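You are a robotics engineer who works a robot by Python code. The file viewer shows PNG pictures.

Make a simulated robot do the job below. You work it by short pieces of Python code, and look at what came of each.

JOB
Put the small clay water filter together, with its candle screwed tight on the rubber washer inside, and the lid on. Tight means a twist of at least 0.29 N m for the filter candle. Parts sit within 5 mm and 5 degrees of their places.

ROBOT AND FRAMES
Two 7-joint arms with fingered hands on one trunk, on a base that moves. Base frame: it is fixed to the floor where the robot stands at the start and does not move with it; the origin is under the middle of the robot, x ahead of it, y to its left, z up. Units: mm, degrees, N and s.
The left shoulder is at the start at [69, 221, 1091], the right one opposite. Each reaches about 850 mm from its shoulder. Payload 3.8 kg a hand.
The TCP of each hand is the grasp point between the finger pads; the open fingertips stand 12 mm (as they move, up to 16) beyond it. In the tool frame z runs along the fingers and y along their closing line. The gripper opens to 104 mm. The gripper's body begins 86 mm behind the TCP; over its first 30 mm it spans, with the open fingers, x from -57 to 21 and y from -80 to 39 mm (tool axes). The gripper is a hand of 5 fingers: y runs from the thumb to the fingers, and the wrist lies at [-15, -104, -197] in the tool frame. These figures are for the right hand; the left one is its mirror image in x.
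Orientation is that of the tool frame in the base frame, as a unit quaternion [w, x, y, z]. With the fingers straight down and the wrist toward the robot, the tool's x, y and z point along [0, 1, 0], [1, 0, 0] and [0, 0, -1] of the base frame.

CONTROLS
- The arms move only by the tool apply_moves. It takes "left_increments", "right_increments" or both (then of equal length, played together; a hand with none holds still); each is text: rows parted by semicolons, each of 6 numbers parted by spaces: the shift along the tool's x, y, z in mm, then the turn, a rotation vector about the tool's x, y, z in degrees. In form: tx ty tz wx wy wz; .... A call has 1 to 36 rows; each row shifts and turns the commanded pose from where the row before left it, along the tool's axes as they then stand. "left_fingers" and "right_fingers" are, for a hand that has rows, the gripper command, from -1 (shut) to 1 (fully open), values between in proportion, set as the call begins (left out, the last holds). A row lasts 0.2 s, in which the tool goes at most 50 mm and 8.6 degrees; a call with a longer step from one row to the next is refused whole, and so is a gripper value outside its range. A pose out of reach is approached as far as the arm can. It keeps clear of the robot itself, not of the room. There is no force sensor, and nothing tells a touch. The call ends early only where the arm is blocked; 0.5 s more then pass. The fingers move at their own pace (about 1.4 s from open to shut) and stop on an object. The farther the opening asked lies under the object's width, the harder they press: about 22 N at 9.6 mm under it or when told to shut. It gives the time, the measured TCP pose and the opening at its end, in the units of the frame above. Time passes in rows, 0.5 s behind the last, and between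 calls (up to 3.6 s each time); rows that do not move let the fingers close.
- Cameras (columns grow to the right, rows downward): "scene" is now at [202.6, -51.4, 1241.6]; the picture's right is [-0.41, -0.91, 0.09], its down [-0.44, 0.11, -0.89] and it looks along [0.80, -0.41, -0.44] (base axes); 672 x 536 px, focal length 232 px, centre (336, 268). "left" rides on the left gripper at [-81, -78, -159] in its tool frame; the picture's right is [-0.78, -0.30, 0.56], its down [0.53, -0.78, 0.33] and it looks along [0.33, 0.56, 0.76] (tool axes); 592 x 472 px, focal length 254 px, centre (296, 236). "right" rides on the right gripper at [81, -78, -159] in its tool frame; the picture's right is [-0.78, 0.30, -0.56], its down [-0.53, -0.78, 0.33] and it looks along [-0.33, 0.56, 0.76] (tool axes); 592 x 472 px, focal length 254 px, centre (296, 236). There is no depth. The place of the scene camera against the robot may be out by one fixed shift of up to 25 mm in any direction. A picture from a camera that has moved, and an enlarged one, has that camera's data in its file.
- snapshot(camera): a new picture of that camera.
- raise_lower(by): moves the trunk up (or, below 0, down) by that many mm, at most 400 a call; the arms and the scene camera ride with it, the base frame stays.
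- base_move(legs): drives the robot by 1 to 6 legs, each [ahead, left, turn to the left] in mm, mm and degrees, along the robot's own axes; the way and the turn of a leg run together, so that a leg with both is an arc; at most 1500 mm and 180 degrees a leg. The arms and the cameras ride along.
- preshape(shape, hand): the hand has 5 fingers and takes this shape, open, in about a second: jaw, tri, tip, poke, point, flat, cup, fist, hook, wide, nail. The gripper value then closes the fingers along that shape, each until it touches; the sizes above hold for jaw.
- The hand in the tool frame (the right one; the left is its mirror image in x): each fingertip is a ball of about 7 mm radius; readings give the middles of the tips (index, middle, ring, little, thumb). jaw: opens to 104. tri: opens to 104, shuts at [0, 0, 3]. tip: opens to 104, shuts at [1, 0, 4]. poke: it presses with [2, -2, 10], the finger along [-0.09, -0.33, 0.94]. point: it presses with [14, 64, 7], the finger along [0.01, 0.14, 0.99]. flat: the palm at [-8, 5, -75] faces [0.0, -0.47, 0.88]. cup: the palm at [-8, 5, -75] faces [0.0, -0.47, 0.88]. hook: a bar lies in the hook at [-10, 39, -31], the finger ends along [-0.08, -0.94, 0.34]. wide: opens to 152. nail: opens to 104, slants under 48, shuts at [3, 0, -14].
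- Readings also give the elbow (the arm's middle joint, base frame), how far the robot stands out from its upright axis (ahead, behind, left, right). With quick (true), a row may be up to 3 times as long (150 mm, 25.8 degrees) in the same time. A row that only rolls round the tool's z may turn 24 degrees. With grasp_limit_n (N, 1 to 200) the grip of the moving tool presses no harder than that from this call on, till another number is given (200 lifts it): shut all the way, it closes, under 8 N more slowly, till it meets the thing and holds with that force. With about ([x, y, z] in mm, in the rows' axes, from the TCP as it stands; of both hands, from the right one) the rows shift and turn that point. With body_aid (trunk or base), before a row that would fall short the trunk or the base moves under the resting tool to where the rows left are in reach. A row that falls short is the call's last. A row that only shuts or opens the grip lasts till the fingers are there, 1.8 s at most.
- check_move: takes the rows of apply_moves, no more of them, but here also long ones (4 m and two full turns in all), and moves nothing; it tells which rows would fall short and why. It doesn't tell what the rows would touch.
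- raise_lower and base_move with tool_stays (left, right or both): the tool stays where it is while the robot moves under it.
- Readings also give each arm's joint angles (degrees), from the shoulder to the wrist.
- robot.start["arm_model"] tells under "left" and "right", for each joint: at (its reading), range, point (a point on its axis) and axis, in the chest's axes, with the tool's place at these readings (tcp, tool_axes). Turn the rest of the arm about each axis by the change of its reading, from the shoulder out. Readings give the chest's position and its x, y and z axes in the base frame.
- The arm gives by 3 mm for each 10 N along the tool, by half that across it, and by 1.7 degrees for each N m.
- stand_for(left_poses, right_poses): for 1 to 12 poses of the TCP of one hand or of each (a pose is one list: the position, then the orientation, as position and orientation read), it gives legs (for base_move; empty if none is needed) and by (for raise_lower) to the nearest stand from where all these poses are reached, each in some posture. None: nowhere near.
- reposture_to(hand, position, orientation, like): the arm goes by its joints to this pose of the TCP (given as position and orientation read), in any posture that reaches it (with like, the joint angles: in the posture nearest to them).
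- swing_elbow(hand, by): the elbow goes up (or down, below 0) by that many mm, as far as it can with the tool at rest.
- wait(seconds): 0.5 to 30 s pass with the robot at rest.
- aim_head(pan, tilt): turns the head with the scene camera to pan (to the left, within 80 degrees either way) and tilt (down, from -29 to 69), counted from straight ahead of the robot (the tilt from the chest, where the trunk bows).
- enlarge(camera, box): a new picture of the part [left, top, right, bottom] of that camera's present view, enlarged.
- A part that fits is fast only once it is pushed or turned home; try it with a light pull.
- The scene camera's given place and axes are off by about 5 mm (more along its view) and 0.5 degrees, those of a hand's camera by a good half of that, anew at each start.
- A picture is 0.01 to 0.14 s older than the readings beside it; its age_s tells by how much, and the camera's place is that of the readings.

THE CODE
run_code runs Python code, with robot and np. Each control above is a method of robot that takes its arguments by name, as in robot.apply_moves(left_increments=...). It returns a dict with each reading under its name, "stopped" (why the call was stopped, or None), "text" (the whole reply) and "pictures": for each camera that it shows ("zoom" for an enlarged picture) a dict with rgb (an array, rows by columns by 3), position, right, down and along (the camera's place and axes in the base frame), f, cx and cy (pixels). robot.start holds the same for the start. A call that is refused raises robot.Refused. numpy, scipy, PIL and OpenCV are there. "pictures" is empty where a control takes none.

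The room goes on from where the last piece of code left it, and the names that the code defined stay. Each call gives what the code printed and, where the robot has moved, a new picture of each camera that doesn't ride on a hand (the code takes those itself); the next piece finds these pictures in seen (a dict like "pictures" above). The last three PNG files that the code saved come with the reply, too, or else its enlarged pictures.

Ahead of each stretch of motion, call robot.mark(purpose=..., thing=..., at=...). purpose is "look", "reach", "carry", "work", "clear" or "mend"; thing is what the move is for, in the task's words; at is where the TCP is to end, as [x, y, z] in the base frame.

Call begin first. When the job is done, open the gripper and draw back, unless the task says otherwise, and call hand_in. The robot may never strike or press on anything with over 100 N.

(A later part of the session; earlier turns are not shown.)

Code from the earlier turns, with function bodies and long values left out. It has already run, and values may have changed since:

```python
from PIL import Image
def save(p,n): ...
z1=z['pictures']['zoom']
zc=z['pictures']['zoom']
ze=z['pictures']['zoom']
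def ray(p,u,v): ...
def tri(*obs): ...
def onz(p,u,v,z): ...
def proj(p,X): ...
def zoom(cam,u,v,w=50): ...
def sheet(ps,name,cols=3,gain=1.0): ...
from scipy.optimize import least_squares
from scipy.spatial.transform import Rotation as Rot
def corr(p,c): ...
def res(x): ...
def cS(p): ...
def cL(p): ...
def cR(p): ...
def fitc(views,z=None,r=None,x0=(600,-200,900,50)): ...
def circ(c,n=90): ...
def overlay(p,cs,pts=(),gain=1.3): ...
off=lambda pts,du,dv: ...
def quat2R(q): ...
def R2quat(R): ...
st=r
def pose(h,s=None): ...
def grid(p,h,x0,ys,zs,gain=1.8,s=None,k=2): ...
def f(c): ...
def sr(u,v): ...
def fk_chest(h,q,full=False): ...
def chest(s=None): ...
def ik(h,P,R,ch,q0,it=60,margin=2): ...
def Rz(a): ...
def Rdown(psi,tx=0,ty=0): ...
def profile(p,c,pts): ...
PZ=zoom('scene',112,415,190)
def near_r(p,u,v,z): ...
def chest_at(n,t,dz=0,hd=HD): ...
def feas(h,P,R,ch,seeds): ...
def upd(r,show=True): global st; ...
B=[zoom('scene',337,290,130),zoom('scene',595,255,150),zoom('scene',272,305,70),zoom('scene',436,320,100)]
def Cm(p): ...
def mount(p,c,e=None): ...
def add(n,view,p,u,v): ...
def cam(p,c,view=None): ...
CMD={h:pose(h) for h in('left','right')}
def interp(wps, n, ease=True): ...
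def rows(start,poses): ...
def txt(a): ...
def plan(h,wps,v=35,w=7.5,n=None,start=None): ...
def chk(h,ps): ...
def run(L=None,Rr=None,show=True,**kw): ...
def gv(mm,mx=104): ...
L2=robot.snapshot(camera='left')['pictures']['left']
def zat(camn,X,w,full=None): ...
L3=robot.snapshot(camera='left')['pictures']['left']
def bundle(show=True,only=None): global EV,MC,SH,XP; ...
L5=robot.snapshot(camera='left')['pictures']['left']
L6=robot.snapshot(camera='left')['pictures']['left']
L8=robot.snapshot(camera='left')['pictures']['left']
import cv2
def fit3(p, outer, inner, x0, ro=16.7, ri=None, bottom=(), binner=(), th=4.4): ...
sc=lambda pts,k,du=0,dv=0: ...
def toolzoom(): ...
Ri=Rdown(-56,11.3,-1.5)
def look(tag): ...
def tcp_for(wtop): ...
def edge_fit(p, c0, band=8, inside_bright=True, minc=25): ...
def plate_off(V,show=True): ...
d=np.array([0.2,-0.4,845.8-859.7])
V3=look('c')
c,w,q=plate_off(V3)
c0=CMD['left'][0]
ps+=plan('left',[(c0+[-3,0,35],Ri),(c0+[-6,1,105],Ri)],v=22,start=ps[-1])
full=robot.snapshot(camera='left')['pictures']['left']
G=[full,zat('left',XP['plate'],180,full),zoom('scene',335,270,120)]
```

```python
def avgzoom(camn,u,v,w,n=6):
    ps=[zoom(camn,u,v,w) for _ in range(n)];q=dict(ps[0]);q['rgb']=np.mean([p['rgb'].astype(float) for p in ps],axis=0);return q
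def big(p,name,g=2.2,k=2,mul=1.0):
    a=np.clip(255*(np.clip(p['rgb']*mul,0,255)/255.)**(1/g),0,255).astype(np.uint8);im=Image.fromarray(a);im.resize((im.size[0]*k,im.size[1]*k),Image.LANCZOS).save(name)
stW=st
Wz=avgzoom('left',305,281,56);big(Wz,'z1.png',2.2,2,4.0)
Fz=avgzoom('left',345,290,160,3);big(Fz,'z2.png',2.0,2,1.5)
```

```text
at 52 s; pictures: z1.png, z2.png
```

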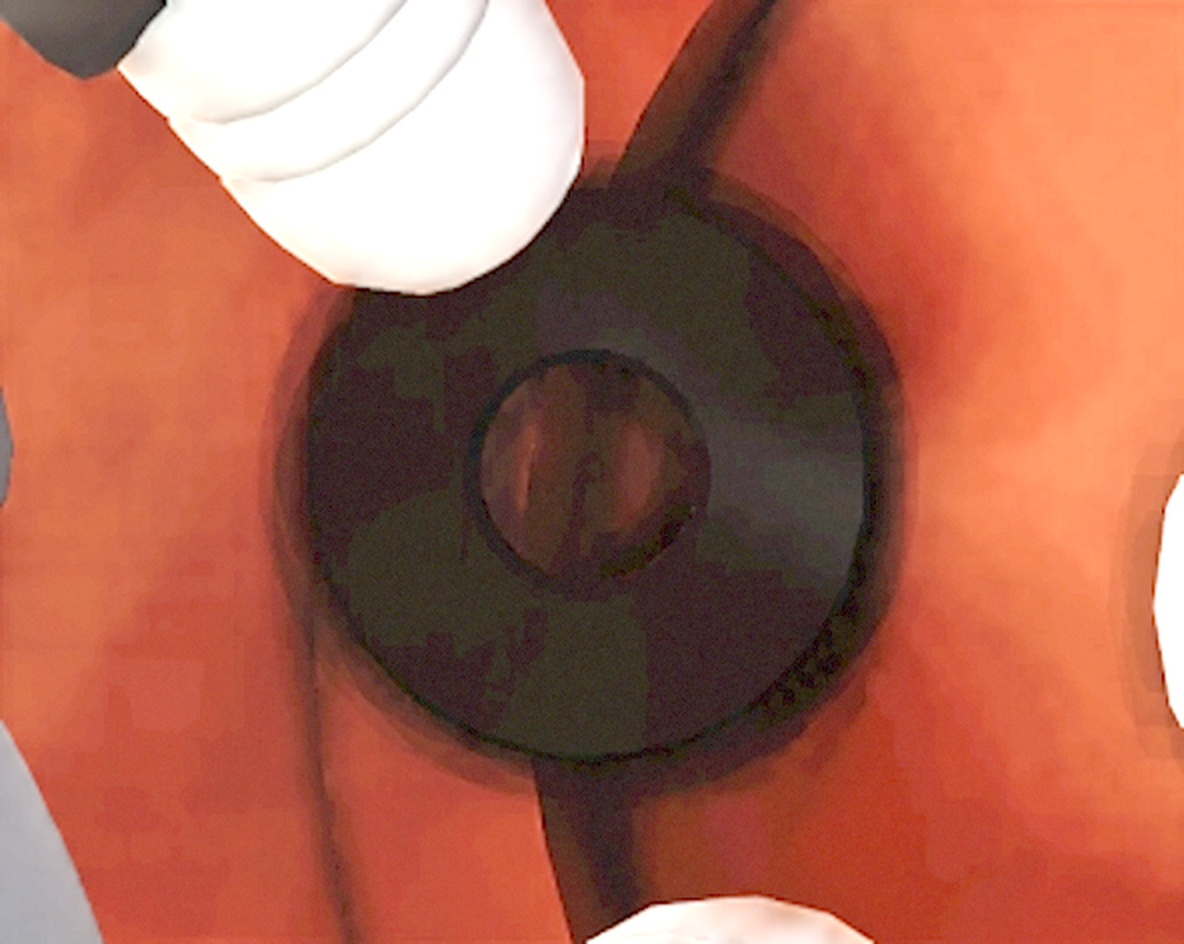

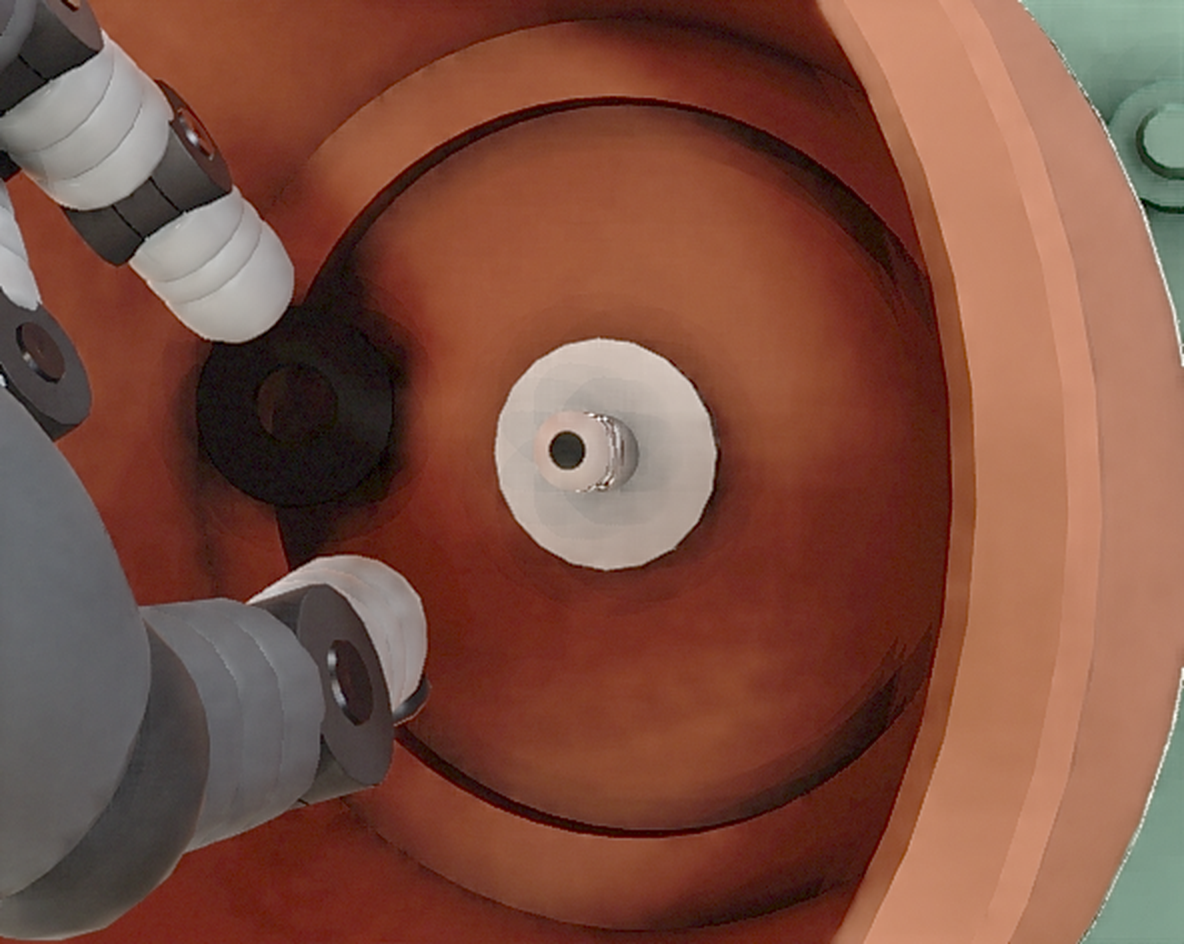

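```python
np.set_printoptions(suppress=True)
qW=cam(Wz,'L');qF=cam(Fz,'L')
pl=fitc([(qF,sc([(496,450),(530,372),(602,338),(680,368),(718,452),(685,540),(610,571),(530,535)],2))],z=822.3,x0=(620,-201,822,18));print('plate',pl)
PCN=pl[0][:2]
def fitaxis(p,pts,x0=(825,55),c=None):
    c=PCN if c is None else c
    f=lambda x:np.array([np.linalg.norm(onz(p,u,v,x[0])[:2]-c)-x[1] for u,v in pts])
    s=least_squares(f,x0);return s.x.round(1),np.abs(s.fun).max().round(2)
print('step top inner',fitaxis(qF,sc([(330,255),(400,175),(500,118),(610,97),(720,112),(830,168),(910,245),(400,745),(500,810),(630,838),(760,815),(870,750),(278,520),(290,575)],2)))
print('floor edge',fitaxis(qF,sc([(340,280),(410,180),(500,125),(610,104),(320,520),(330,560),(400,733),(500,800),(630,830)],2)))
print('step outer',fitaxis(qF,sc([(310,158),(400,80),(500,35),(600,17),(200,520),(210,600),(350,810),(450,885),(560,922),(650,930)],2)))
ow=[(305,470),(315,390),(355,310),(318,570),(370,670),(450,735),(560,763),(680,752),(790,690),(855,600),(880,480),(865,365),(800,255),(710,200),(600,186)]
iw=[(465,470),(500,385),(590,350),(675,385),(712,470),(680,560),(585,598),(500,565)]
fw=fit3(qW,sc(ow,2),sc(iw,2),(670,-215,830),ro=16.9,ri=7.3);print(fw)
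x=fw[0];print('radial',np.linalg.norm(x[:2]-PCN),'az',np.degrees(np.arctan2(*(x[:2]-PCN)[::-1])),'normal',Rot.from_rotvec(np.radians([x[3],x[4],0])).as_matrix()[:,2])
for zz in(826,828,830,832):print(zz,onz(qW,588/2,474/2,zz))
o,d=ray(qW,294,237);print(d)
```

```text
plate (array([ 619.4, -201.6,  822.3,   18. ]), np.float64(0.32))
step top inner (array([826.2,  56.9]), np.float64(0.47))
floor edge (array([807.7,  60.1]), np.float64(2.46))
step outer (array([833.5,  68.2]), np.float64(1.01))
(array([ 666.22, -203.19,  839.4 ,    9.99,  -14.93,    7.4 ]), np.float64(0.43))
radial 46.846990298203835 az -1.9450083837494494 normal [-0.25632939 -0.17151578  0.95125053]
826 [ 672.79991473 -202.77177222  826.        ]
828 [ 671.82958567 -202.80148996  828.        ]
830 [ 670.85925662 -202.83120771  830.        ]
832 [ 669.88892757 -202.86092546  832.        ]
[ 0.43646471  0.01336737 -0.89962207]
at 52 s; pictures: none, as the robot has not moved
```

```python
from scipy.ndimage import map_coordinates
def potmask(p):
    a=p['rgb'].astype(np.uint8);hsv=cv2.cvtColor(a,cv2.COLOR_RGB2HSV).astype(int)
    return hsv
def envelope(p,c,zs,bg):
    # largest radius at each height whose circle keeps off the background mask
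    out=[];H,W=bg.shape
    for z in zs:
        ok=np.nan
        for r_ in np.arange(50,95,.25):
            uv=proj(p,circ((c[0],c[1],z,r_),240));ins=(uv[:,0]>1)&(uv[:,0]<W-2)&(uv[:,1]>1)&(uv[:,1]<H-2)
            if bg[uv[ins,1].astype(int),uv[ins,0].astype(int)].sum()>=2:ok=r_;break
        out.append(ok)
    return np.array(out)
def green(p):
    a=p['rgb'].astype(float);m=(a[:,:,1]>a[:,:,0]*1.1)&(a[:,:,1]>12)
    return cv2.morphologyEx(m.astype(np.uint8),cv2.MORPH_OPEN,np.ones((3,3),np.uint8))>0
PC=np.array([619.8,-201.0]);zs=np.arange(812,976,6.)
Pz=zoom('scene',337,292,150)
views={'S2':cam(B[0],'S','S2'),'S0':cam(z1,'S','S0'),'S1':cam(PZ,'S','S1'),'R0':cam(zc,'R','R0'),'L0':cam(ze,'L','L0'),'L2':cam(L2,'L','L2'),'L3':cam(L3,'L'),'L6':cam(L6,'L')}
tab={k:envelope(v,PC,zs,green(v)) for k,v in views.items()}
print('z   ',*['%5s'%k for k in tab])
for i,z in enumerate(zs):print(int(z),*['%5.1f'%tab[k][i] for k in tab])
sheet([views['L3'],cam(L5,'L'),cam(L6,'L'),cam(L8,'L')],'z3.png',2,1.5)
```

```text
z       S2    S0    S1    R0    L0    L2    L3    L6
812  71.5  69.0  68.5  69.2  76.5  74.5  71.5  72.2
818  74.2  72.5  72.2  72.8  77.5  76.0  73.8  75.2
824  76.2  75.5  76.0  76.0  78.8  77.5  76.0  78.2
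830  78.2  78.0  78.5  78.2  80.0  79.0  78.0  80.5
836  80.2  79.8  80.2  80.2  81.2  80.2  80.2  82.0
842  82.0  81.5  82.0  82.0  82.5  82.0  82.2  83.2
848  83.5  83.0  83.5  83.5  83.5  83.2  83.5  84.5
854  84.5  84.0  84.5  84.5  84.5  84.5  84.8  85.5
860  85.0  84.5  85.0  85.0  85.0  85.2  85.0  86.2
866  85.5  84.5  85.5  85.0  85.2  85.5  85.2  87.0
872  85.5  84.8  85.5  85.2  85.5  85.8  85.5  87.5
878  85.8  84.8  85.8  85.2  85.8  85.5  86.2  87.5
884  86.0  85.0  86.0  85.8  85.8  86.0  86.5  87.8
890  86.0  85.8  86.0  86.0  85.8  85.8  86.8  88.0
896  86.0  86.2  86.0  86.2  86.0  86.0  86.8  89.0
902  86.0  86.2  86.5  86.8  86.0  86.0  87.0  90.5
908  86.2  86.8  87.0  87.5  86.2  86.2  87.8  89.2
914  86.2  87.8  88.2  88.5  86.2  86.2  89.0  88.5
920  86.0  89.2  90.2  89.8  86.0  86.0  90.2  89.0
926  86.0  91.2  88.2  91.5  85.5  85.8  88.2  90.0
932  86.5  94.0  86.2  93.2  84.8  85.8  85.2  92.8
938  86.8   nan  85.2   nan  84.0  86.0  83.5   nan
944  87.2   nan  85.0   nan  83.2  86.5  82.5   nan
950  90.2   nan  85.0   nan  82.8  86.5  82.8   nan
956  84.5   nan  86.8   nan  82.2  87.2  84.0   nan
962  85.2   nan  88.5   nan  81.8  87.5  87.2   nan
968  85.2   nan  92.0   nan  81.2  84.5  90.8   nan
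974  87.0   nan   nan   nan  80.0  81.8   nan   nan
at 52 s; pictures: z3.png
```

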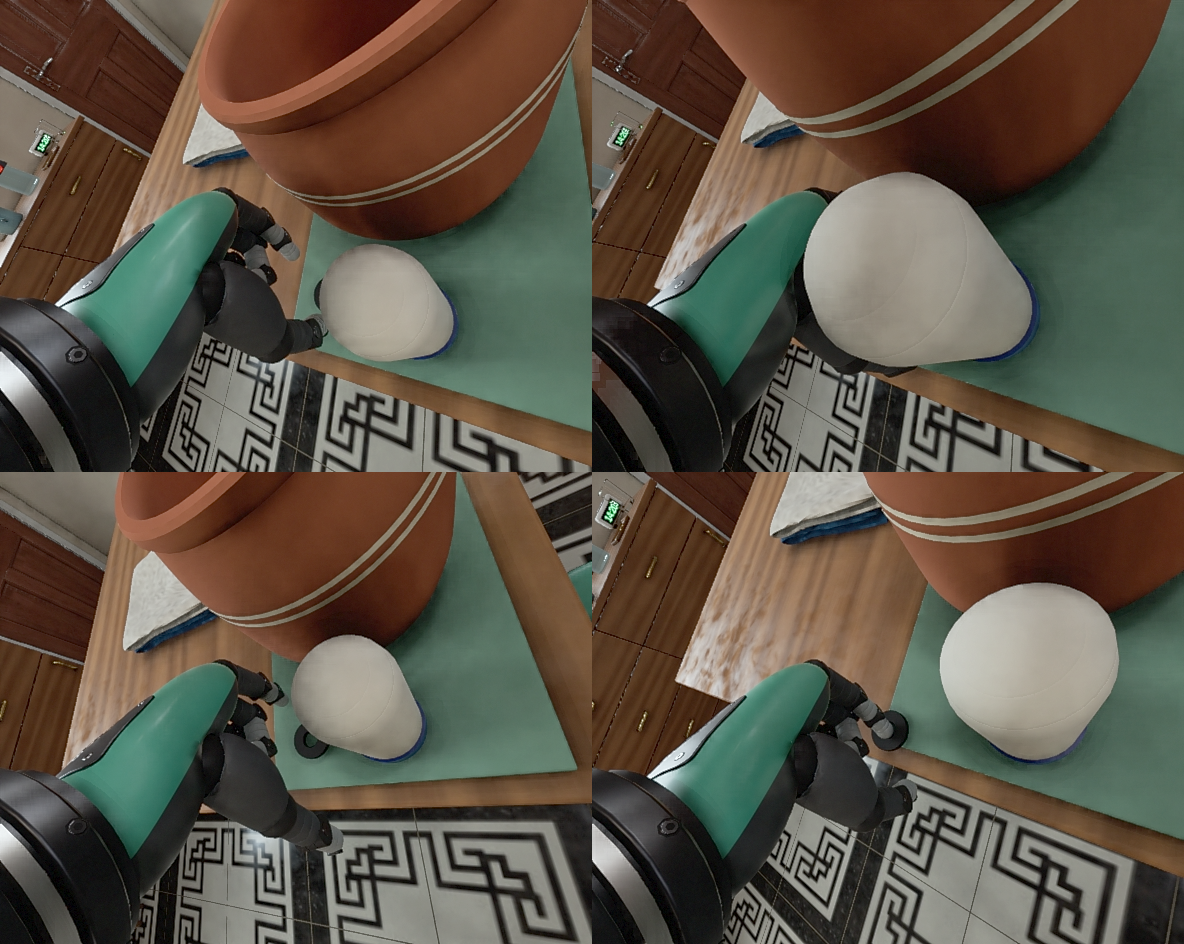

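```python
RZ=[zoom('left',412,290,50),zoom('left',305,178,50),zoom('left',300,410,50),zoom('scene',337,294,24)]
sheet(RZ,'z4.png',2,1.3)
Ls=robot.snapshot(camera='left')['pictures']['left']
for u in (950,975,1068,1102):print(u,[np.linalg.norm(onz(qF,u/2,225,z)[:2]-PCN).round(1) for z in(968,972)])
```

```text
950 [np.float64(70.1), np.float64(70.6)]
975 [np.float64(71.9), np.float64(72.3)]
1068 [np.float64(78.2), np.float64(78.5)]
1102 [np.float64(80.4), np.float64(80.7)]
at 52 s; pictures: z4.png
```

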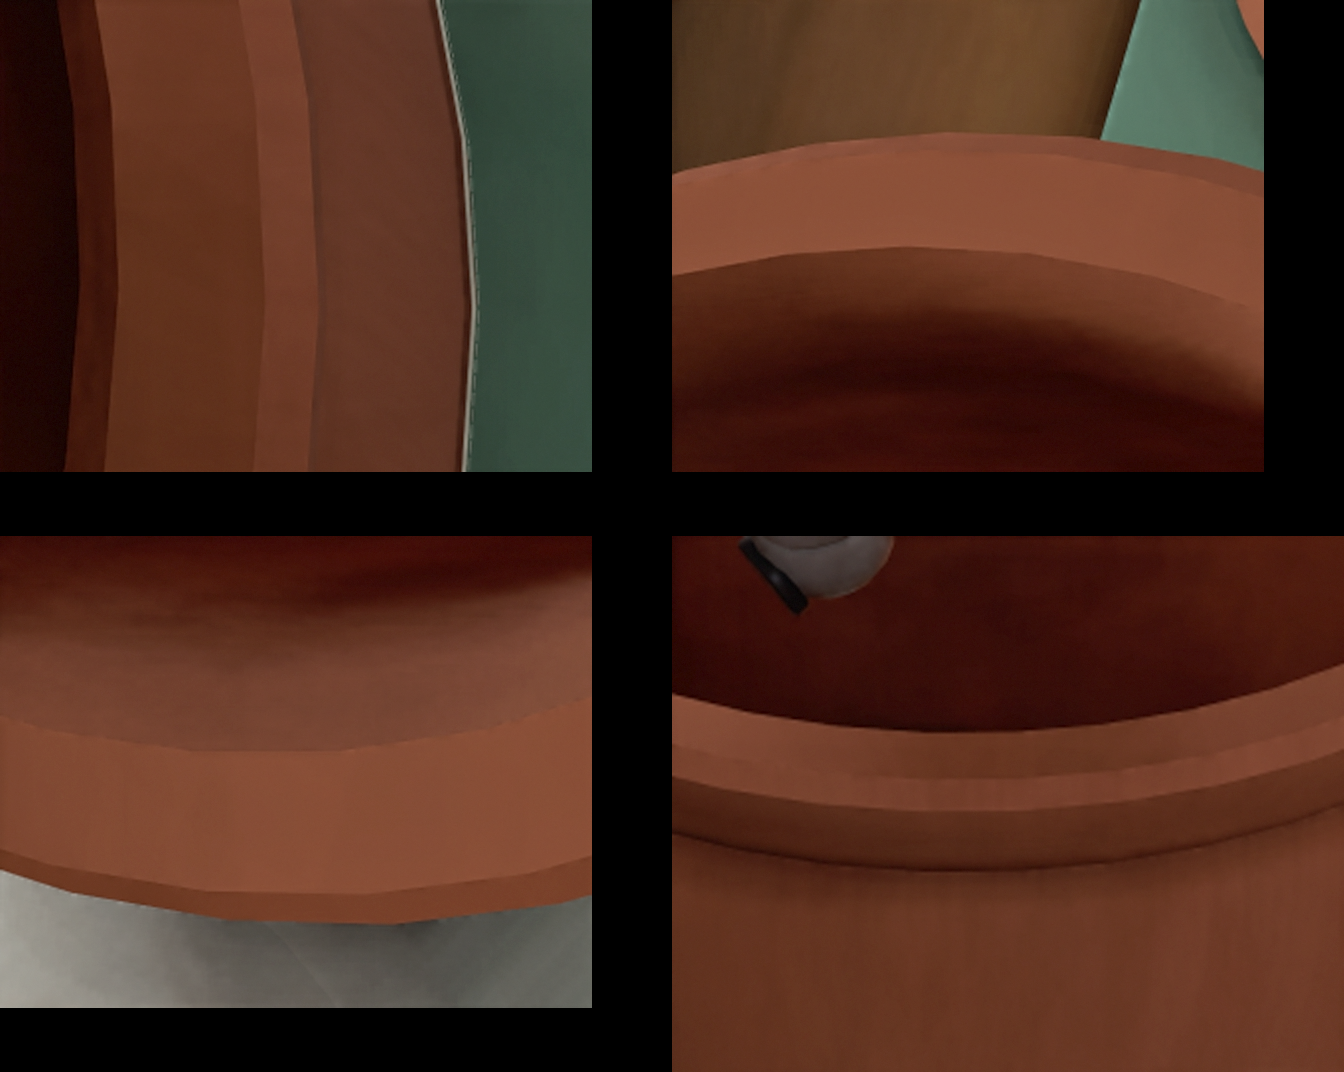

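```python
qa,qb,qc=[cam(p,'L') for p in RZ[:3]]
print('top inner',fitc([(qa,[(110,100),(118,300),(106,460)]),(qb,off([(790,255),(905,247),(1030,254),(1150,279)],672,0)),(qc,off([(190,750),(345,750),(480,735)],0,536)),(cam(RZ[3],'S','S2'),[(150,186),(300,196),(450,188)])],x0=(619,-201,971,72)))
print('top outer',fitc([(qa,[(256,100),(265,300),(254,460)]),(qb,off([(925,153),(1060,155),(1190,180)],672,0)),(qc,off([(205,890),(375,894),(520,874)],0,536)),(cam(RZ[3],'S','S2'),[(150,234),(300,243),(450,236)])],x0=(619,-201,971,78)))
robot.mark(purpose='mend',thing='rubber washer',at=[670,-203,830])
r=upd(robot.preshape(shape='poke',hand='left'));print(r['left_fingertips'])
Hp=robot.enlarge(camera='scene',box=[270,170,400,290])['pictures']['zoom']
grid(cam(Hp,'S','S2'),'left',0,range(-100,81,20),range(-140,21,20),gain=2.0).save('z5.png')
Lp=zoom('left',270,270,200);big(Lp,'z6.png',1.8,2)
```

```text
top inner (array([ 619.2, -201.5,  973.8,   72.4]), np.float64(0.23))
top outer (array([ 619.2, -201.6,  973.7,   78.4]), np.float64(0.23))
t 53.2 stopped None base [110.8, -133.9, -10.8]
left [ 617.6 -199.9  949. ] q [-0.088, 0.951, 0.293, -0.041] gap 0.0 poke J [78.5, 26.9, -50.4, 102.8, 66.3, -95.9, 17.2]
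right [ 357.7 -675.7 1201.1] q [0.0, 0.771, 0.637, 0.0] gap 103.8 jaw J [24.1, 88.0, 50.0, 98.6, 92.1, -115.2, 7.8]
[[-0.7, 5.5, 5.2], [8.9, -3.8, -46.5], [24.7, -6.2, -49.8], [37.8, -8.6, -56.2], [-11.8, 0.9, -39.5]]
at 53 s; pictures: scene, z5.png, z6.png
```

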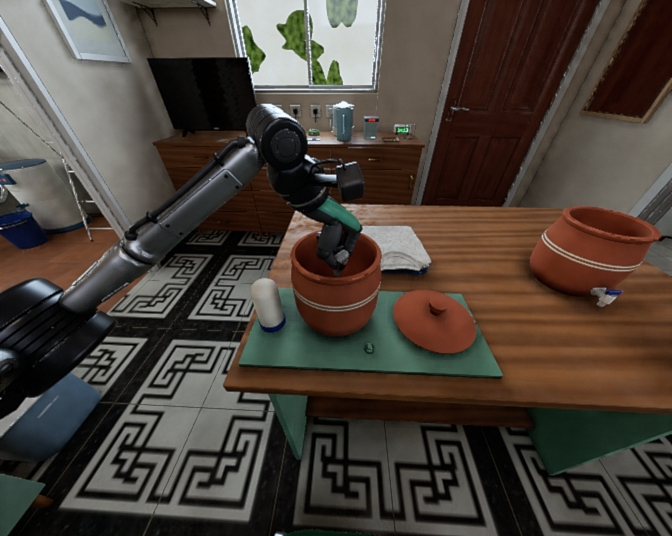

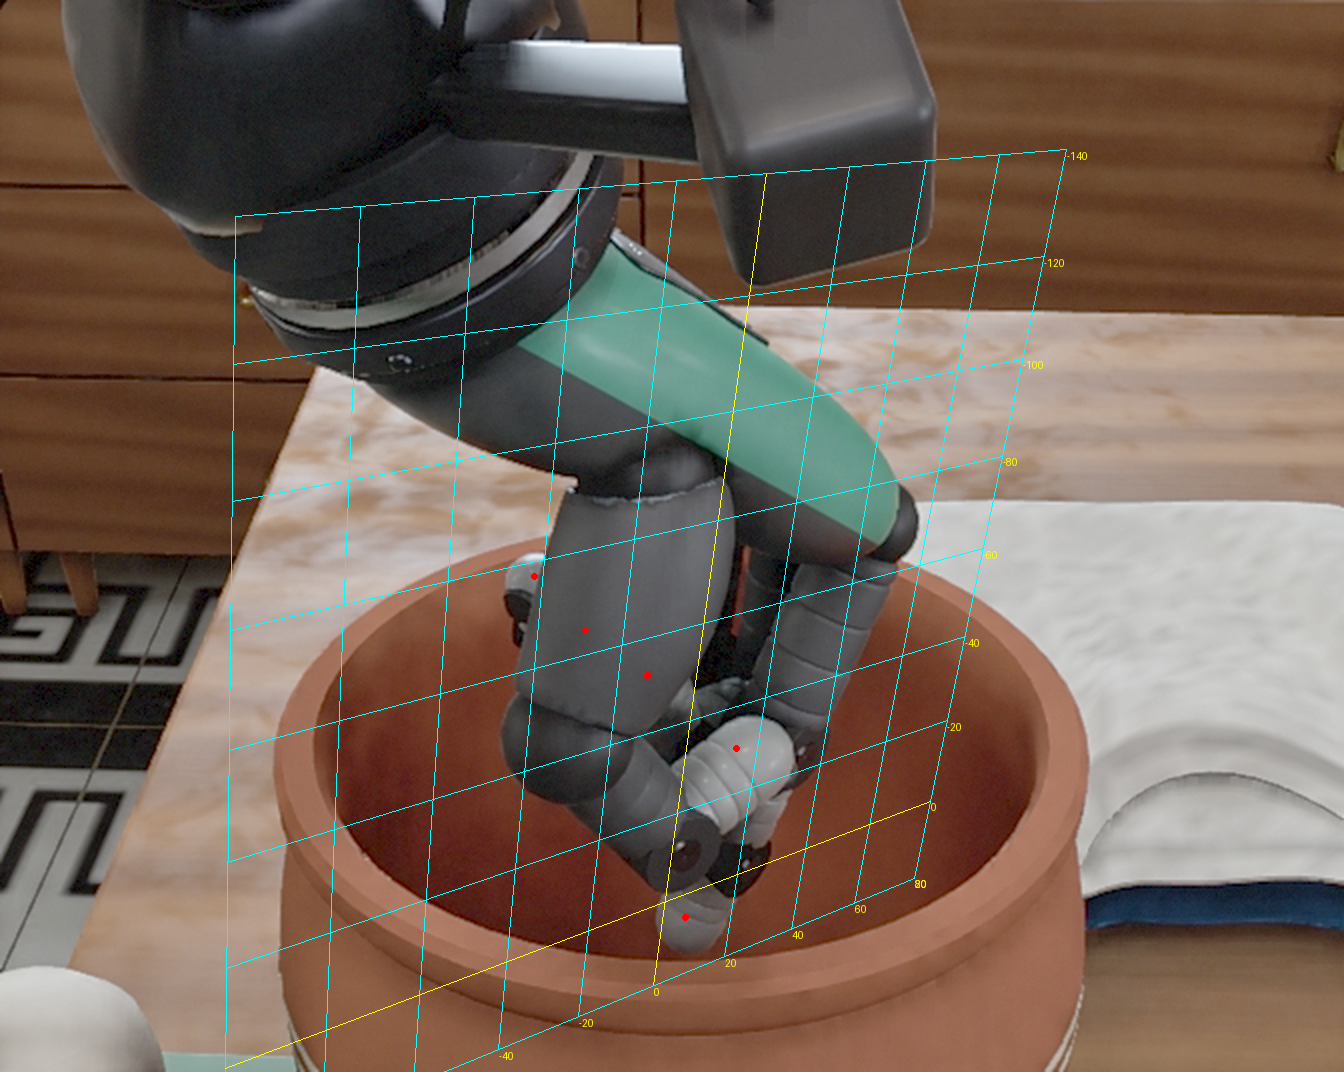

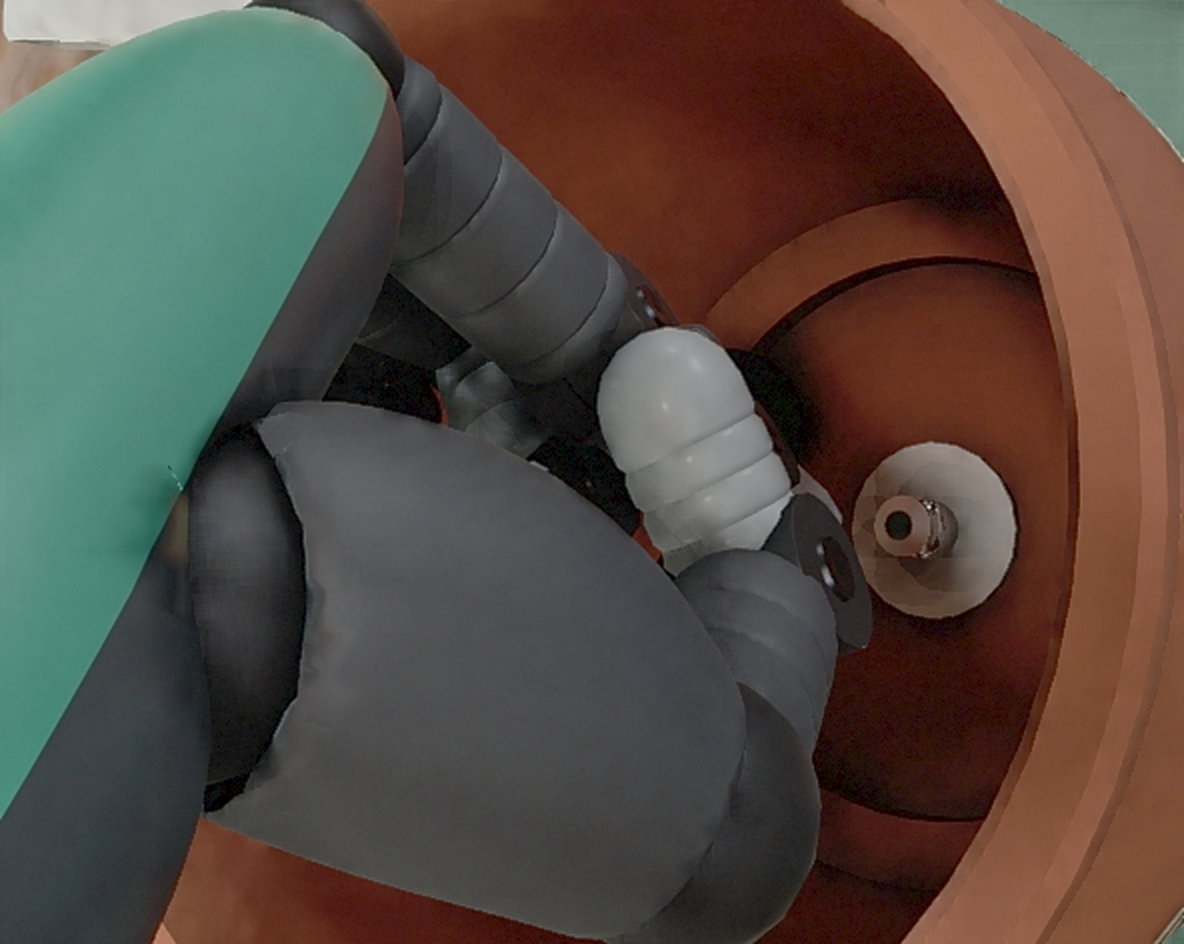

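```python
Ls=robot.snapshot(camera='left')['pictures']['left']
N1=[Ls,zoom('left',328,280,110),zoom('scene',337,280,150)]
sheet(N1,'z7.png',2,1.8)
print(Lp['position'],Ls['position'],Hp['position'])
```

```text
[ 528.  -205.3 1122.3] [ 528.  -205.3 1122.3] [ 315.2 -165.6 1216.8]
at 53 s; pictures: z7.png
```

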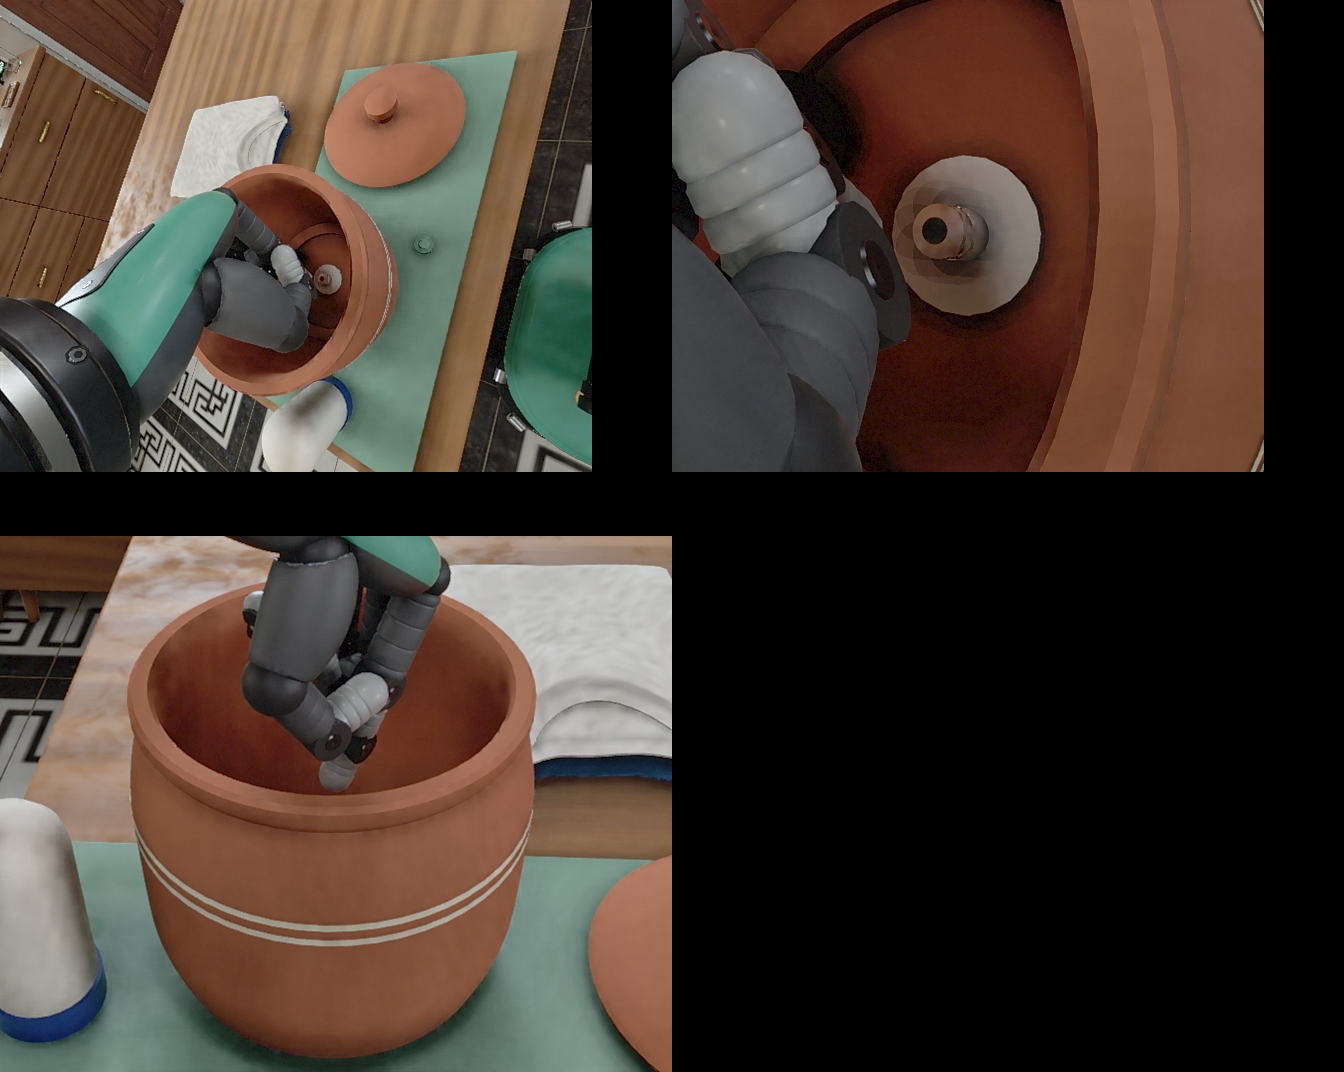

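```python
qs=cam(N1[2],'S','S2');ql=cam(N1[1],'L');qh=cam(Hp,'S','S2')
def fitrim(views,r=72.4,x0=(645,-205,973)):
    def f(x):
        n=Rot.from_rotvec(np.radians([x[3],x[4],0])).as_matrix()[:,2];out=[]
        for p,pts,rr in views:
            for u,v in pts:
                o,d=ray(p,u,v);X=o+d*((x[:3]-o)@n)/(d@n);out.append(np.linalg.norm(X-x[:3])-rr)
        return np.array(out)
    s=least_squares(f,np.r_[x0,0,0]);return s.x.round(2),np.abs(s.fun).max().round(2)
N2=[zoom('left',350,275,60),zoom('left',295,178,60),zoom('left',265,385,60)]
sheet(N2,'z8.png',3,1.4)
print('plate',fitc([(ql,off([(893,235),(915,180),(972,156),(1025,182),(1043,235),(1020,293),(965,315),(915,295)],672,0))],z=822.3,x0=(640,-201,822,18)))
print('stub',onz(ql,934-672,231,841.2))
print(fitrim([(qh,sc([(313,740),(345,845),(450,922),(640,958),(830,940),(980,870),(1048,770),(1000,660),(400,612)],2),72.4)]))
```

```text
plate (array([ 643.9, -207.4,  822.3,   18.1]), np.float64(0.42))
stub [ 644.02132546 -207.31883983  841.2       ]
(array([ 641.44, -205.31,  974.57,    0.67,    1.12]), np.float64(1.14))
at 53 s; pictures: z8.png
```

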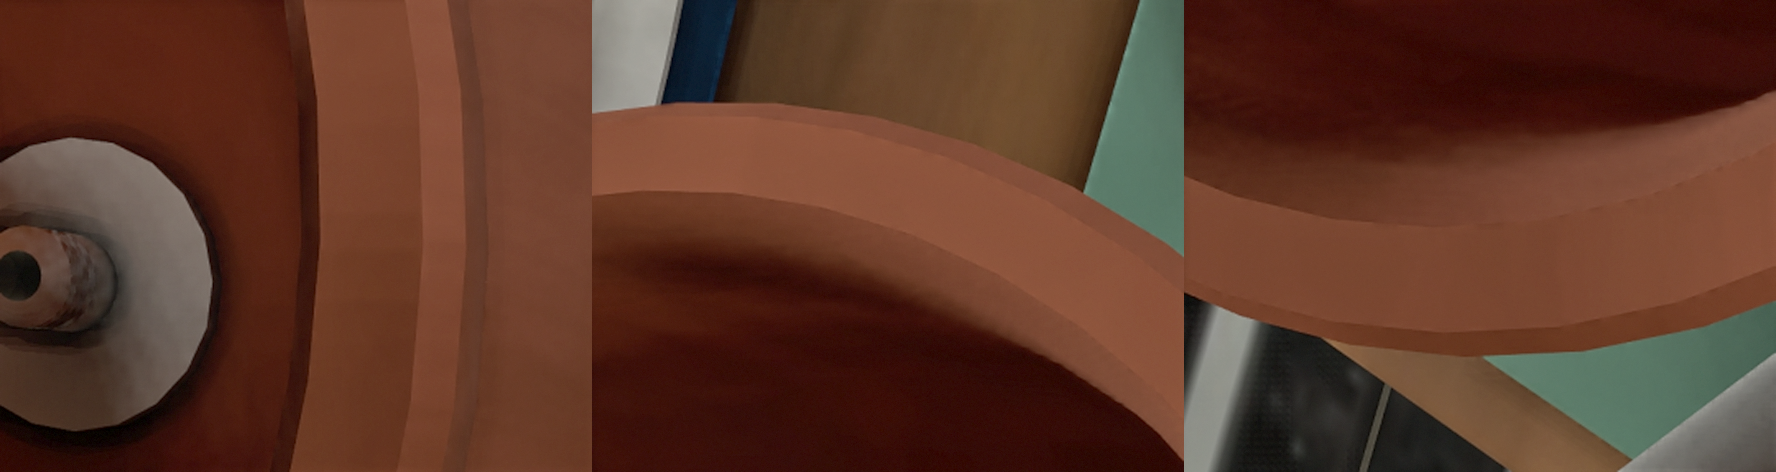

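```python
qa,qb,qc=[cam(p,'L') for p in N2]
rimf=fitrim([(qa,[(317,100),(320,245),(308,380)],72.4),(qb,off([(645,191),(735,193),(825,209),(910,235),(995,272),(1075,322)],592,0),72.4),(qc,off([(1250,203),(1330,220),(1425,227),(1530,223),(1635,202)],1184,0),72.4),
 (qa,[(420,100),(423,245),(413,380)],78.4),(qc,off([(1355,322),(1450,332),(1560,327),(1675,304)],1184,0),78.4)]);print(rimf)
P,R=pose('left');qp=cam(Lp,'L')
for n,a,b in[('thMCP',(560,745),(725,800)),('thIP',(675,850),(795,580)),('thCMC',(660,470),(265,610)),('thTip',(752,758),(672,400)),('inMCP',(878,520),(335,50)),('inPIP',(785,752),(605,315))]:
    X,e=tri((qh,a[0]/2,a[1]/2),(qp,b[0]/2,b[1]/2));print(n,(R.T@(X-P)).round(1),e)
o,d=ray(qh,735/2,865/2);t=(-2-(R.T@(o-P))[0])/(R.T@d)[0];print('inDIP',(R.T@(o+d*t-P)).round(1))
o,d=ray(qh,690/2,917/2);t=(-0.7-(R.T@(o-P))[0])/(R.T@d)[0];print('inTip',(R.T@(o+d*t-P)).round(1))
```

```text
(array([ 643.42, -207.23,  973.97,   -0.13,    0.09]), np.float64(0.21))
thMCP [-14.  -41.8 -51.2] [2.6, 2.6]
thIP [-15.3 -15.  -24.2] [0.4, 0.4]
thCMC [ -21.1  -35.7 -101.7] [0.8, 0.8]
thTip [-15.8   2.1 -38.9] [0.8, 0.8]
inMCP [-19.9  21.1 -84. ] [0.9, 0.9]
inPIP [ -6.2  22.6 -30.3] [1.0, 1.0]
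inDIP [-2.  16.5 -4.4]
inTip [-0.7  6.9  5.5]
at 53 s; pictures: none, as the robot has not moved
```

```python
PC=np.array([643.7,-207.3])
INN=np.array([(0,822.3),(18,822.3),(18,820.5),(57,820.5),(57,826),(68.2,833.5),(71.8,842),(73.3,848),(74.4,854),(75,860),(75.6,870),(75.6,920),(75.2,927),(74.4,933),(73.2,939),(71.8,945),(70,951),(68.2,959),(72.4,973.8),(78.4,973.8),(80.6,971),(80.6,963),(78,959),(82,945),(85.3,926),(85.8,880),(84.4,854),(80,836),(76,824),(63,818),(62,810),(0,810)])
def sdist(r_,z):
    pts=np.c_[r_,z];a=INN[:-1];b=INN[1:];ab=b-a
    t=np.clip(((pts[:,None]-a)*ab).sum(2)/(ab*ab).sum(1),0,1);d=np.linalg.norm(pts[:,None]-(a+t[:,:,None]*ab),axis=2).min(1)
    ins=np.array([cv2.pointPolygonTest(INN.astype(np.float32),(float(x),float(y)),False)>0 for x,y in pts])
    d=np.where(ins,-d,d)
    ds=np.hypot(np.maximum(r_-6,0),np.maximum(z-841,0));return np.minimum(d,ds)
def seg(a,b,n):return [np.array(a)+(np.array(b)-np.array(a))*u for u in np.linspace(0,1,n)]
def body():
    B_=[];nm=[];W=np.array([15,-104.5,-197.3]);ax=np.array([0,.602,.799]);e1=np.array([1,0,0]);e2=np.cross(ax,e1)
    for s_,rad in((84,29),(72,30),(60,32),(45,35),(30,36)):
        for t in np.linspace(0,2*np.pi,20,endpoint=False):B_.append(np.r_[W+ax*s_+rad*(np.cos(t)*e1+np.sin(t)*e2),0]);nm.append('ring')
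    def A_(n,l):
        for x in l:B_.append(np.array(x,float));nm.append(n)
    A_('heel',[(0,-42,-110,20),(30,-42,-110,20)])
    for n,m in(('iMCP',(-14,26,-82,10)),('mMCP',(8,31,-81,10)),('rMCP',(29,27,-81,10)),('lMCP',(48,17,-80,10))):A_(n,seg(m,(15+(m[0]-17)*.55,-35,-115,14),4))
    A_('curl',seg((8,31,-81,9),(9,31,-36,8),3)+seg((29,27,-81,9),(27,27,-38,8),3)+seg((48,17,-80,9),(43,21,-48,8),3)+[(9,8,-31,8),(26,6,-35,8),(40,4,-43,8)])
    A_('cam',[np.r_[np.array([-81,-78,-159])-15*np.array([.33,.56,.76]),26]])
    return B_,nm
def hand_poke():
    B_,nm=body()
    for n,l in(('thumb',seg((-12,-30,-95,13),(-12,-35,-72,15),2)+seg((-12,-40,-51,11),(-15,-15,-24,9),3)+[(-14,1.5,-39,8)]),('index',seg((-14,26,-82,9),(-6,24,-31,8),3)+[(-2,15,-7,7.3)])):
        for x in l:B_.append(np.array(x,float));nm.append(n)
    return np.array(B_),np.array(nm)
HB,HN=hand_poke();TIP=np.array([-0.7,6.0,5.3])
def clear(P,R,HB_=None,HN_=None):
    HB_=HB if HB_ is None else HB_;HN_=HN if HN_ is None else HN_
    X=P+HB_[:,:3]@R.T;d=sdist(np.linalg.norm(X[:,:2]-PC,axis=1),X[:,2])-HB_[:,3];i=d.argmin();return round(d[i],1),str(HN_[i])
# washer track: for a seed point on the wall, settle the disc against it
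tt_=np.linspace(0,np.pi,13);rings=np.array([(rr*np.cos(t),rr*np.sin(t)) for rr in(16.4,12,7.3) for t in tt_])
def wgap(r_,z,al):
    u=np.array([np.cos(np.radians(al)),np.sin(np.radians(al))])
    X=np.c_[r_+rings[:,0]*u[0],rings[:,1],z+rings[:,0]*u[1]];return sdist(np.hypot(X[:,0],X[:,1]),X[:,2]).min()
def settle(p0,nrm,als):
    best=None
    for al in als:
        lo,hi=-6,14
        for _ in range(9):
            m=(lo+hi)/2;q=np.array(p0)+m*np.array(nrm)
            if wgap(*q,al)>0:hi=m
            else:lo=m
        if best is None or hi<best[0]:best=(hi,al)
    c=np.array(p0)+best[0]*np.array(nrm);al=np.radians(best[1]);return c,best[1],c+6.8*np.array([-np.sin(al),np.cos(al)])
TR=[]
for p0,a0 in[((52,826),22),((57,828),30),((62,832),42),((66,837),52),((69,843),62),((72,851),75),((73,862),85),((74,880),90),((74,905),90),((73,920),93),((72,932),98),((70,942),102),((68,951),102),((67,959),92),((68,967),76),((71,973),50),((75.4,974),0)]:
    nrm=(-np.sin(np.radians(a0)),np.cos(np.radians(a0)));c,al,bc=settle(p0,nrm,np.arange(a0-12,a0+13,3));TR.append((c,al,bc));print(c.round(1),al,bc.round(1))
```

```text
[ 51.7 826.7] 22 [ 49.2 833. ]
[ 56.2 829.4] 33 [ 52.5 835.1]
[ 61.4 832.7] 48 [ 56.3 837.3]
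[ 64.5 838.1] 55 [ 59. 842.]
[ 67.9 843.6] 65 [ 61.7 846.5]
[ 71.8 851.1] 78 [ 65.1 852.5]
[ 73.3 862. ] 85 [ 66.5 862.6]
[ 73.8 880. ] 90 [ 67. 880.]
[ 73.8 905. ] 90 [ 67. 905.]
[ 73.7 920. ] 93 [ 66.9 919.7]
[ 72.6 932.1] 98 [ 65.9 931.1]
[ 70.6 942.1] 105 [ 64.  940.4]
[ 68. 951.] 102 [ 61.4 949.6]
[ 66.2 959. ] 80 [ 59.5 960.2]
[ 68.5 966.9] 73 [ 62.  968.9]
[ 70.4 973.5] 38 [ 66.2 978.8]
[ 75.4 973.8] 0 [ 75.4 980.6]
at 53 s; pictures: none, as the robot has not moved
```

```python
PHI=-2.0
def tipP(r_,z,phi=None,side=0):
    phi=np.radians(PHI if phi is None else phi);return np.r_[PC+r_*np.array([np.cos(phi),np.sin(phi)])+side*np.array([-np.sin(phi),np.cos(phi)]),z]
def Rp(th,ty=0,dl=0):return Rdown(PHI-180+dl,th,ty)
def vis(P,R,X):
    c=P+R@[-81,-78,-159];u=np.linspace(0,.9,40)[:,None];Q=c+(X-c)*u
    return round(sdist(np.linalg.norm(Q[:,:2]-PC,axis=1),Q[:,2]).min(),1)
for c,al,bc in TR[:13:2]:
    X=tipP(*bc);res_=[]
    for th in range(27,58,3):
        for ty in(-6,-3,0,3):
            R=Rp(th,ty);P=X-R@TIP;cl=clear(P,R);res_.append((cl[0],th,ty,cl[1],vis(P,R,X)))
    res_.sort(reverse=True);print(bc.round(0),[tuple(map(str,x)) for x in res_[:3]])
for th,ty in((33,-3),(36,-3),(39,-3)):
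    R=Rp(th,ty)
    for z in(1000,960,930,900,880,860,845):
        best=max((clear(tipP(r_,z,side=s_)-R@TIP,R),r_,s_) for r_ in(30,35,40,45,50) for s_ in(0,5,10,15));print(th,z,best,clear(tipP(44,z,side=6)-R@TIP,R))
```

```text
[ 49. 833.] [('6.0', '33', '0', 'curl', '1.7'), ('5.4', '33', '3', 'thumb', '-4.8'), ('4.3', '36', '-3', 'curl', '11.7')]
[ 56. 837.] [('6.9', '39', '0', 'thumb', '5.5'), ('5.9', '42', '-3', 'curl', '14.7'), ('5.8', '39', '3', 'thumb', '-1.5')]
[ 62. 846.] [('10.4', '48', '0', 'curl', '11.0'), ('10.3', '48', '-3', 'heel', '18.2'), ('9.8', '48', '3', 'thumb', '4.0')]
[ 67. 863.] [('11.8', '57', '-3', 'lMCP', '18.2'), ('11.3', '57', '0', 'thumb', '14.8'), ('10.5', '54', '-3', 'thumb', '17.3')]
[ 67. 905.] [('7.9', '57', '-3', 'lMCP', '17.6'), ('7.4', '57', '0', 'thumb', '17.2'), ('6.3', '57', '3', 'thumb', '16.7')]
[ 66. 931.] [('5.9', '57', '-3', 'lMCP', '13.7'), ('5.6', '57', '0', 'thumb', '13.3'), ('5.1', '54', '-3', 'thumb', '12.8')]
[ 61. 950.] [('14.8', '57', '0', 'lMCP', '16.6'), ('13.8', '57', '3', 'thumb', '16.1'), ('13.7', '54', '0', 'thumb', '15.9')]
33 1000 ((np.float64(56.8), 'index'), 30, 5) (np.float64(45.2), 'index')
33 960 ((np.float64(31.7), 'thumb'), 30, 10) (np.float64(23.7), 'thumb')
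33 930 ((np.float64(20.1), 'lMCP'), 30, 10) (np.float64(11.5), 'thumb')
33 900 ((np.float64(13.4), 'lMCP'), 30, 15) (np.float64(6.8), 'thumb')
33 880 ((np.float64(13.7), 'thumb'), 30, 15) (np.float64(4.6), 'thumb')
33 860 ((np.float64(18.6), 'thumb'), 30, 15) (np.float64(9.5), 'thumb')
33 845 ((np.float64(14.8), 'index'), 35, 15) (np.float64(11.0), 'thumb')
36 1000 ((np.float64(56.6), 'index'), 30, 5) (np.float64(45.0), 'index')
36 960 ((np.float64(30.8), 'curl'), 30, 10) (np.float64(25.0), 'thumb')
36 930 ((np.float64(19.8), 'thumb'), 30, 15) (np.float64(13.3), 'thumb')
36 900 ((np.float64(13.9), 'thumb'), 35, 15) (np.float64(9.3), 'lMCP')
36 880 ((np.float64(15.1), 'lMCP'), 30, 15) (np.float64(8.1), 'thumb')
36 860 ((np.float64(18.6), 'lMCP'), 30, 15) (np.float64(13.0), 'thumb')
36 845 ((np.float64(14.4), 'curl'), 40, 5) (np.float64(14.1), 'heel')
39 1000 ((np.float64(55.3), 'curl'), 30, 5) (np.float64(44.7), 'index')
39 960 ((np.float64(31.4), 'thumb'), 30, 15) (np.float64(26.2), 'thumb')
39 930 ((np.float64(17.6), 'thumb'), 35, 15) (np.float64(14.9), 'thumb')
39 900 ((np.float64(12.4), 'lMCP'), 35, 15) (np.float64(8.4), 'lMCP')
39 880 ((np.float64(15.8), 'thumb'), 35, 15) (np.float64(11.7), 'thumb')
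39 860 ((np.float64(19.7), 'lMCP'), 35, 15) (np.float64(15.7), 'lMCP')
39 845 ((np.float64(12.4), 'curl'), 35, 15) (np.float64(11.9), 'curl')
at 53 s; pictures: none, as the robot has not moved
```

```python
def tp(X,R):return (np.array(X)-R@TIP,R)
c0,R0_=CMD['left'];X0=c0+R0_@TIP
RA=Rp(35,-2)
wps=[tp(X0+[6,-1,30],Rdown(-70,14,-1.5)),tp([640,-205,1000],Rdown(-110,24,-2)),tp(tipP(22,995,side=6),Rdown(-160,33,-2)),tp(tipP(36,955,side=8),RA),tp(tipP(39,900,side=9),RA),tp(tipP(41,862,side=7),RA)]
ps=plan('left',wps,v=28,w=8);print(len(ps),[clear(*p)[0] for p in ps])
chk('left',ps)
up=[tp(tipP(*bc),Rp(th,-2)) for (c,al,bc),th in zip(TR,[35,38,41,45,48,52,55,56,57,57,57,57,55,50,45,38,30])]
print([clear(*p) for p in up])
chk('left',[ps[4],ps[8],ps[12],ps[16],ps[-1]]+up)
```

```text
26 [np.float64(19.8), np.float64(25.8), np.float64(35.9), np.float64(43.4), np.float64(49.3), np.float64(52.1), np.float64(53.9), np.float64(55.1), np.float64(55.4), np.float64(54.8), np.float64(54.2), np.float64(53.3), np.float64(52.4), np.float64(51.6), np.float64(50.8), np.float64(50.2), np.float64(49.8), np.float64(49.7), np.float64(46.8), np.float64(38.0), np.float64(29.8), np.float64(20.1), np.float64(14.0), np.float64(8.9), np.float64(11.6), np.float64(13.5)]
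every row is in reach
left fingertips at the last pose, as now bent (base frame): [[685.0, -201.0, 863.0], [663.0, -212.0, 909.0], [664.0, -229.0, 914.0], [661.0, -242.0, 919.0], [664.0, -191.0, 902.0]]
[(np.float64(4.8), 'curl'), (np.float64(5.3), 'curl'), (np.float64(6.3), 'curl'), (np.float64(8.3), 'curl'), (np.float64(10.9), 'curl'), (np.float64(10.4), 'thumb'), (np.float64(10.8), 'thumb'), (np.float64(11.0), 'thumb'), (np.float64(8.1), 'thumb'), (np.float64(5.1), 'thumb'), (np.float64(6.3), 'thumb'), (np.float64(9.4), 'lMCP'), (np.float64(14.1), 'lMCP'), (np.float64(16.7), 'index'), (np.float64(16.5), 'index'), (np.float64(15.5), 'index'), (np.float64(9.7), 'index')]
every row is in reach
left fingertips at the last pose, as now bent (base frame): [[719.0, -210.0, 981.0], [701.0, -221.0, 1030.0], [702.0, -237.0, 1035.0], [700.0, -250.0, 1040.0], [701.0, -200.0, 1022.0]]
at 53 s; pictures: scene
```

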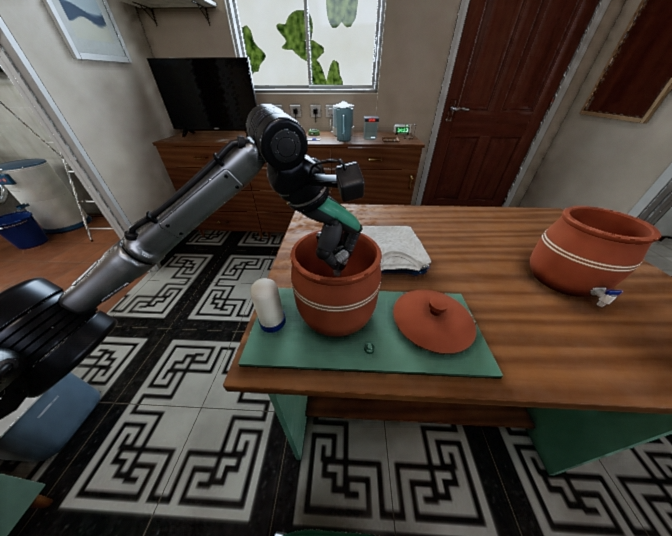

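```python
robot.mark(purpose='mend',thing='rubber washer',at=list(up[0][0].round(1)))
ps=plan('left',wps[:4],v=28,w=8)
run(ps)
full=robot.snapshot(camera='left')['pictures']['left']
u,v=proj(full,tipP(51,831))[0]
Wz2=avgzoom('left',u,v,60);Pz2=zat('left',(*PC,822),50,full)
Wb=dict(Wz2);Wb['rgb']=np.clip(Wz2['rgb']*3,0,255)
sheet([full,Wb,Pz2,zoom('scene',337,240,190)],'z9.png',2,1.9)
```

```text
left t 57.5 stopped None P [ 681.  -201.8  964.2] err [-0.8 -0.3  1.4] rot err [-0.11  0.05  0.06] gap 0.0 
  tips [[-3.6, 0.5, 3.1], [8.9, -3.8, -46.5], [24.4, -7.2, -54.6], [37.2, -7.9, -62.5], [-5.3, -2.9, -40.7]] 
  J [106.3, 16.1, -80.3, 74.3, 92.6, -103.7, -110.9] elbow [512.5, 70.1, 1120.2] chest [143.3, -137.8, 1098.8]
at 58 s; pictures: scene, z9.png
```

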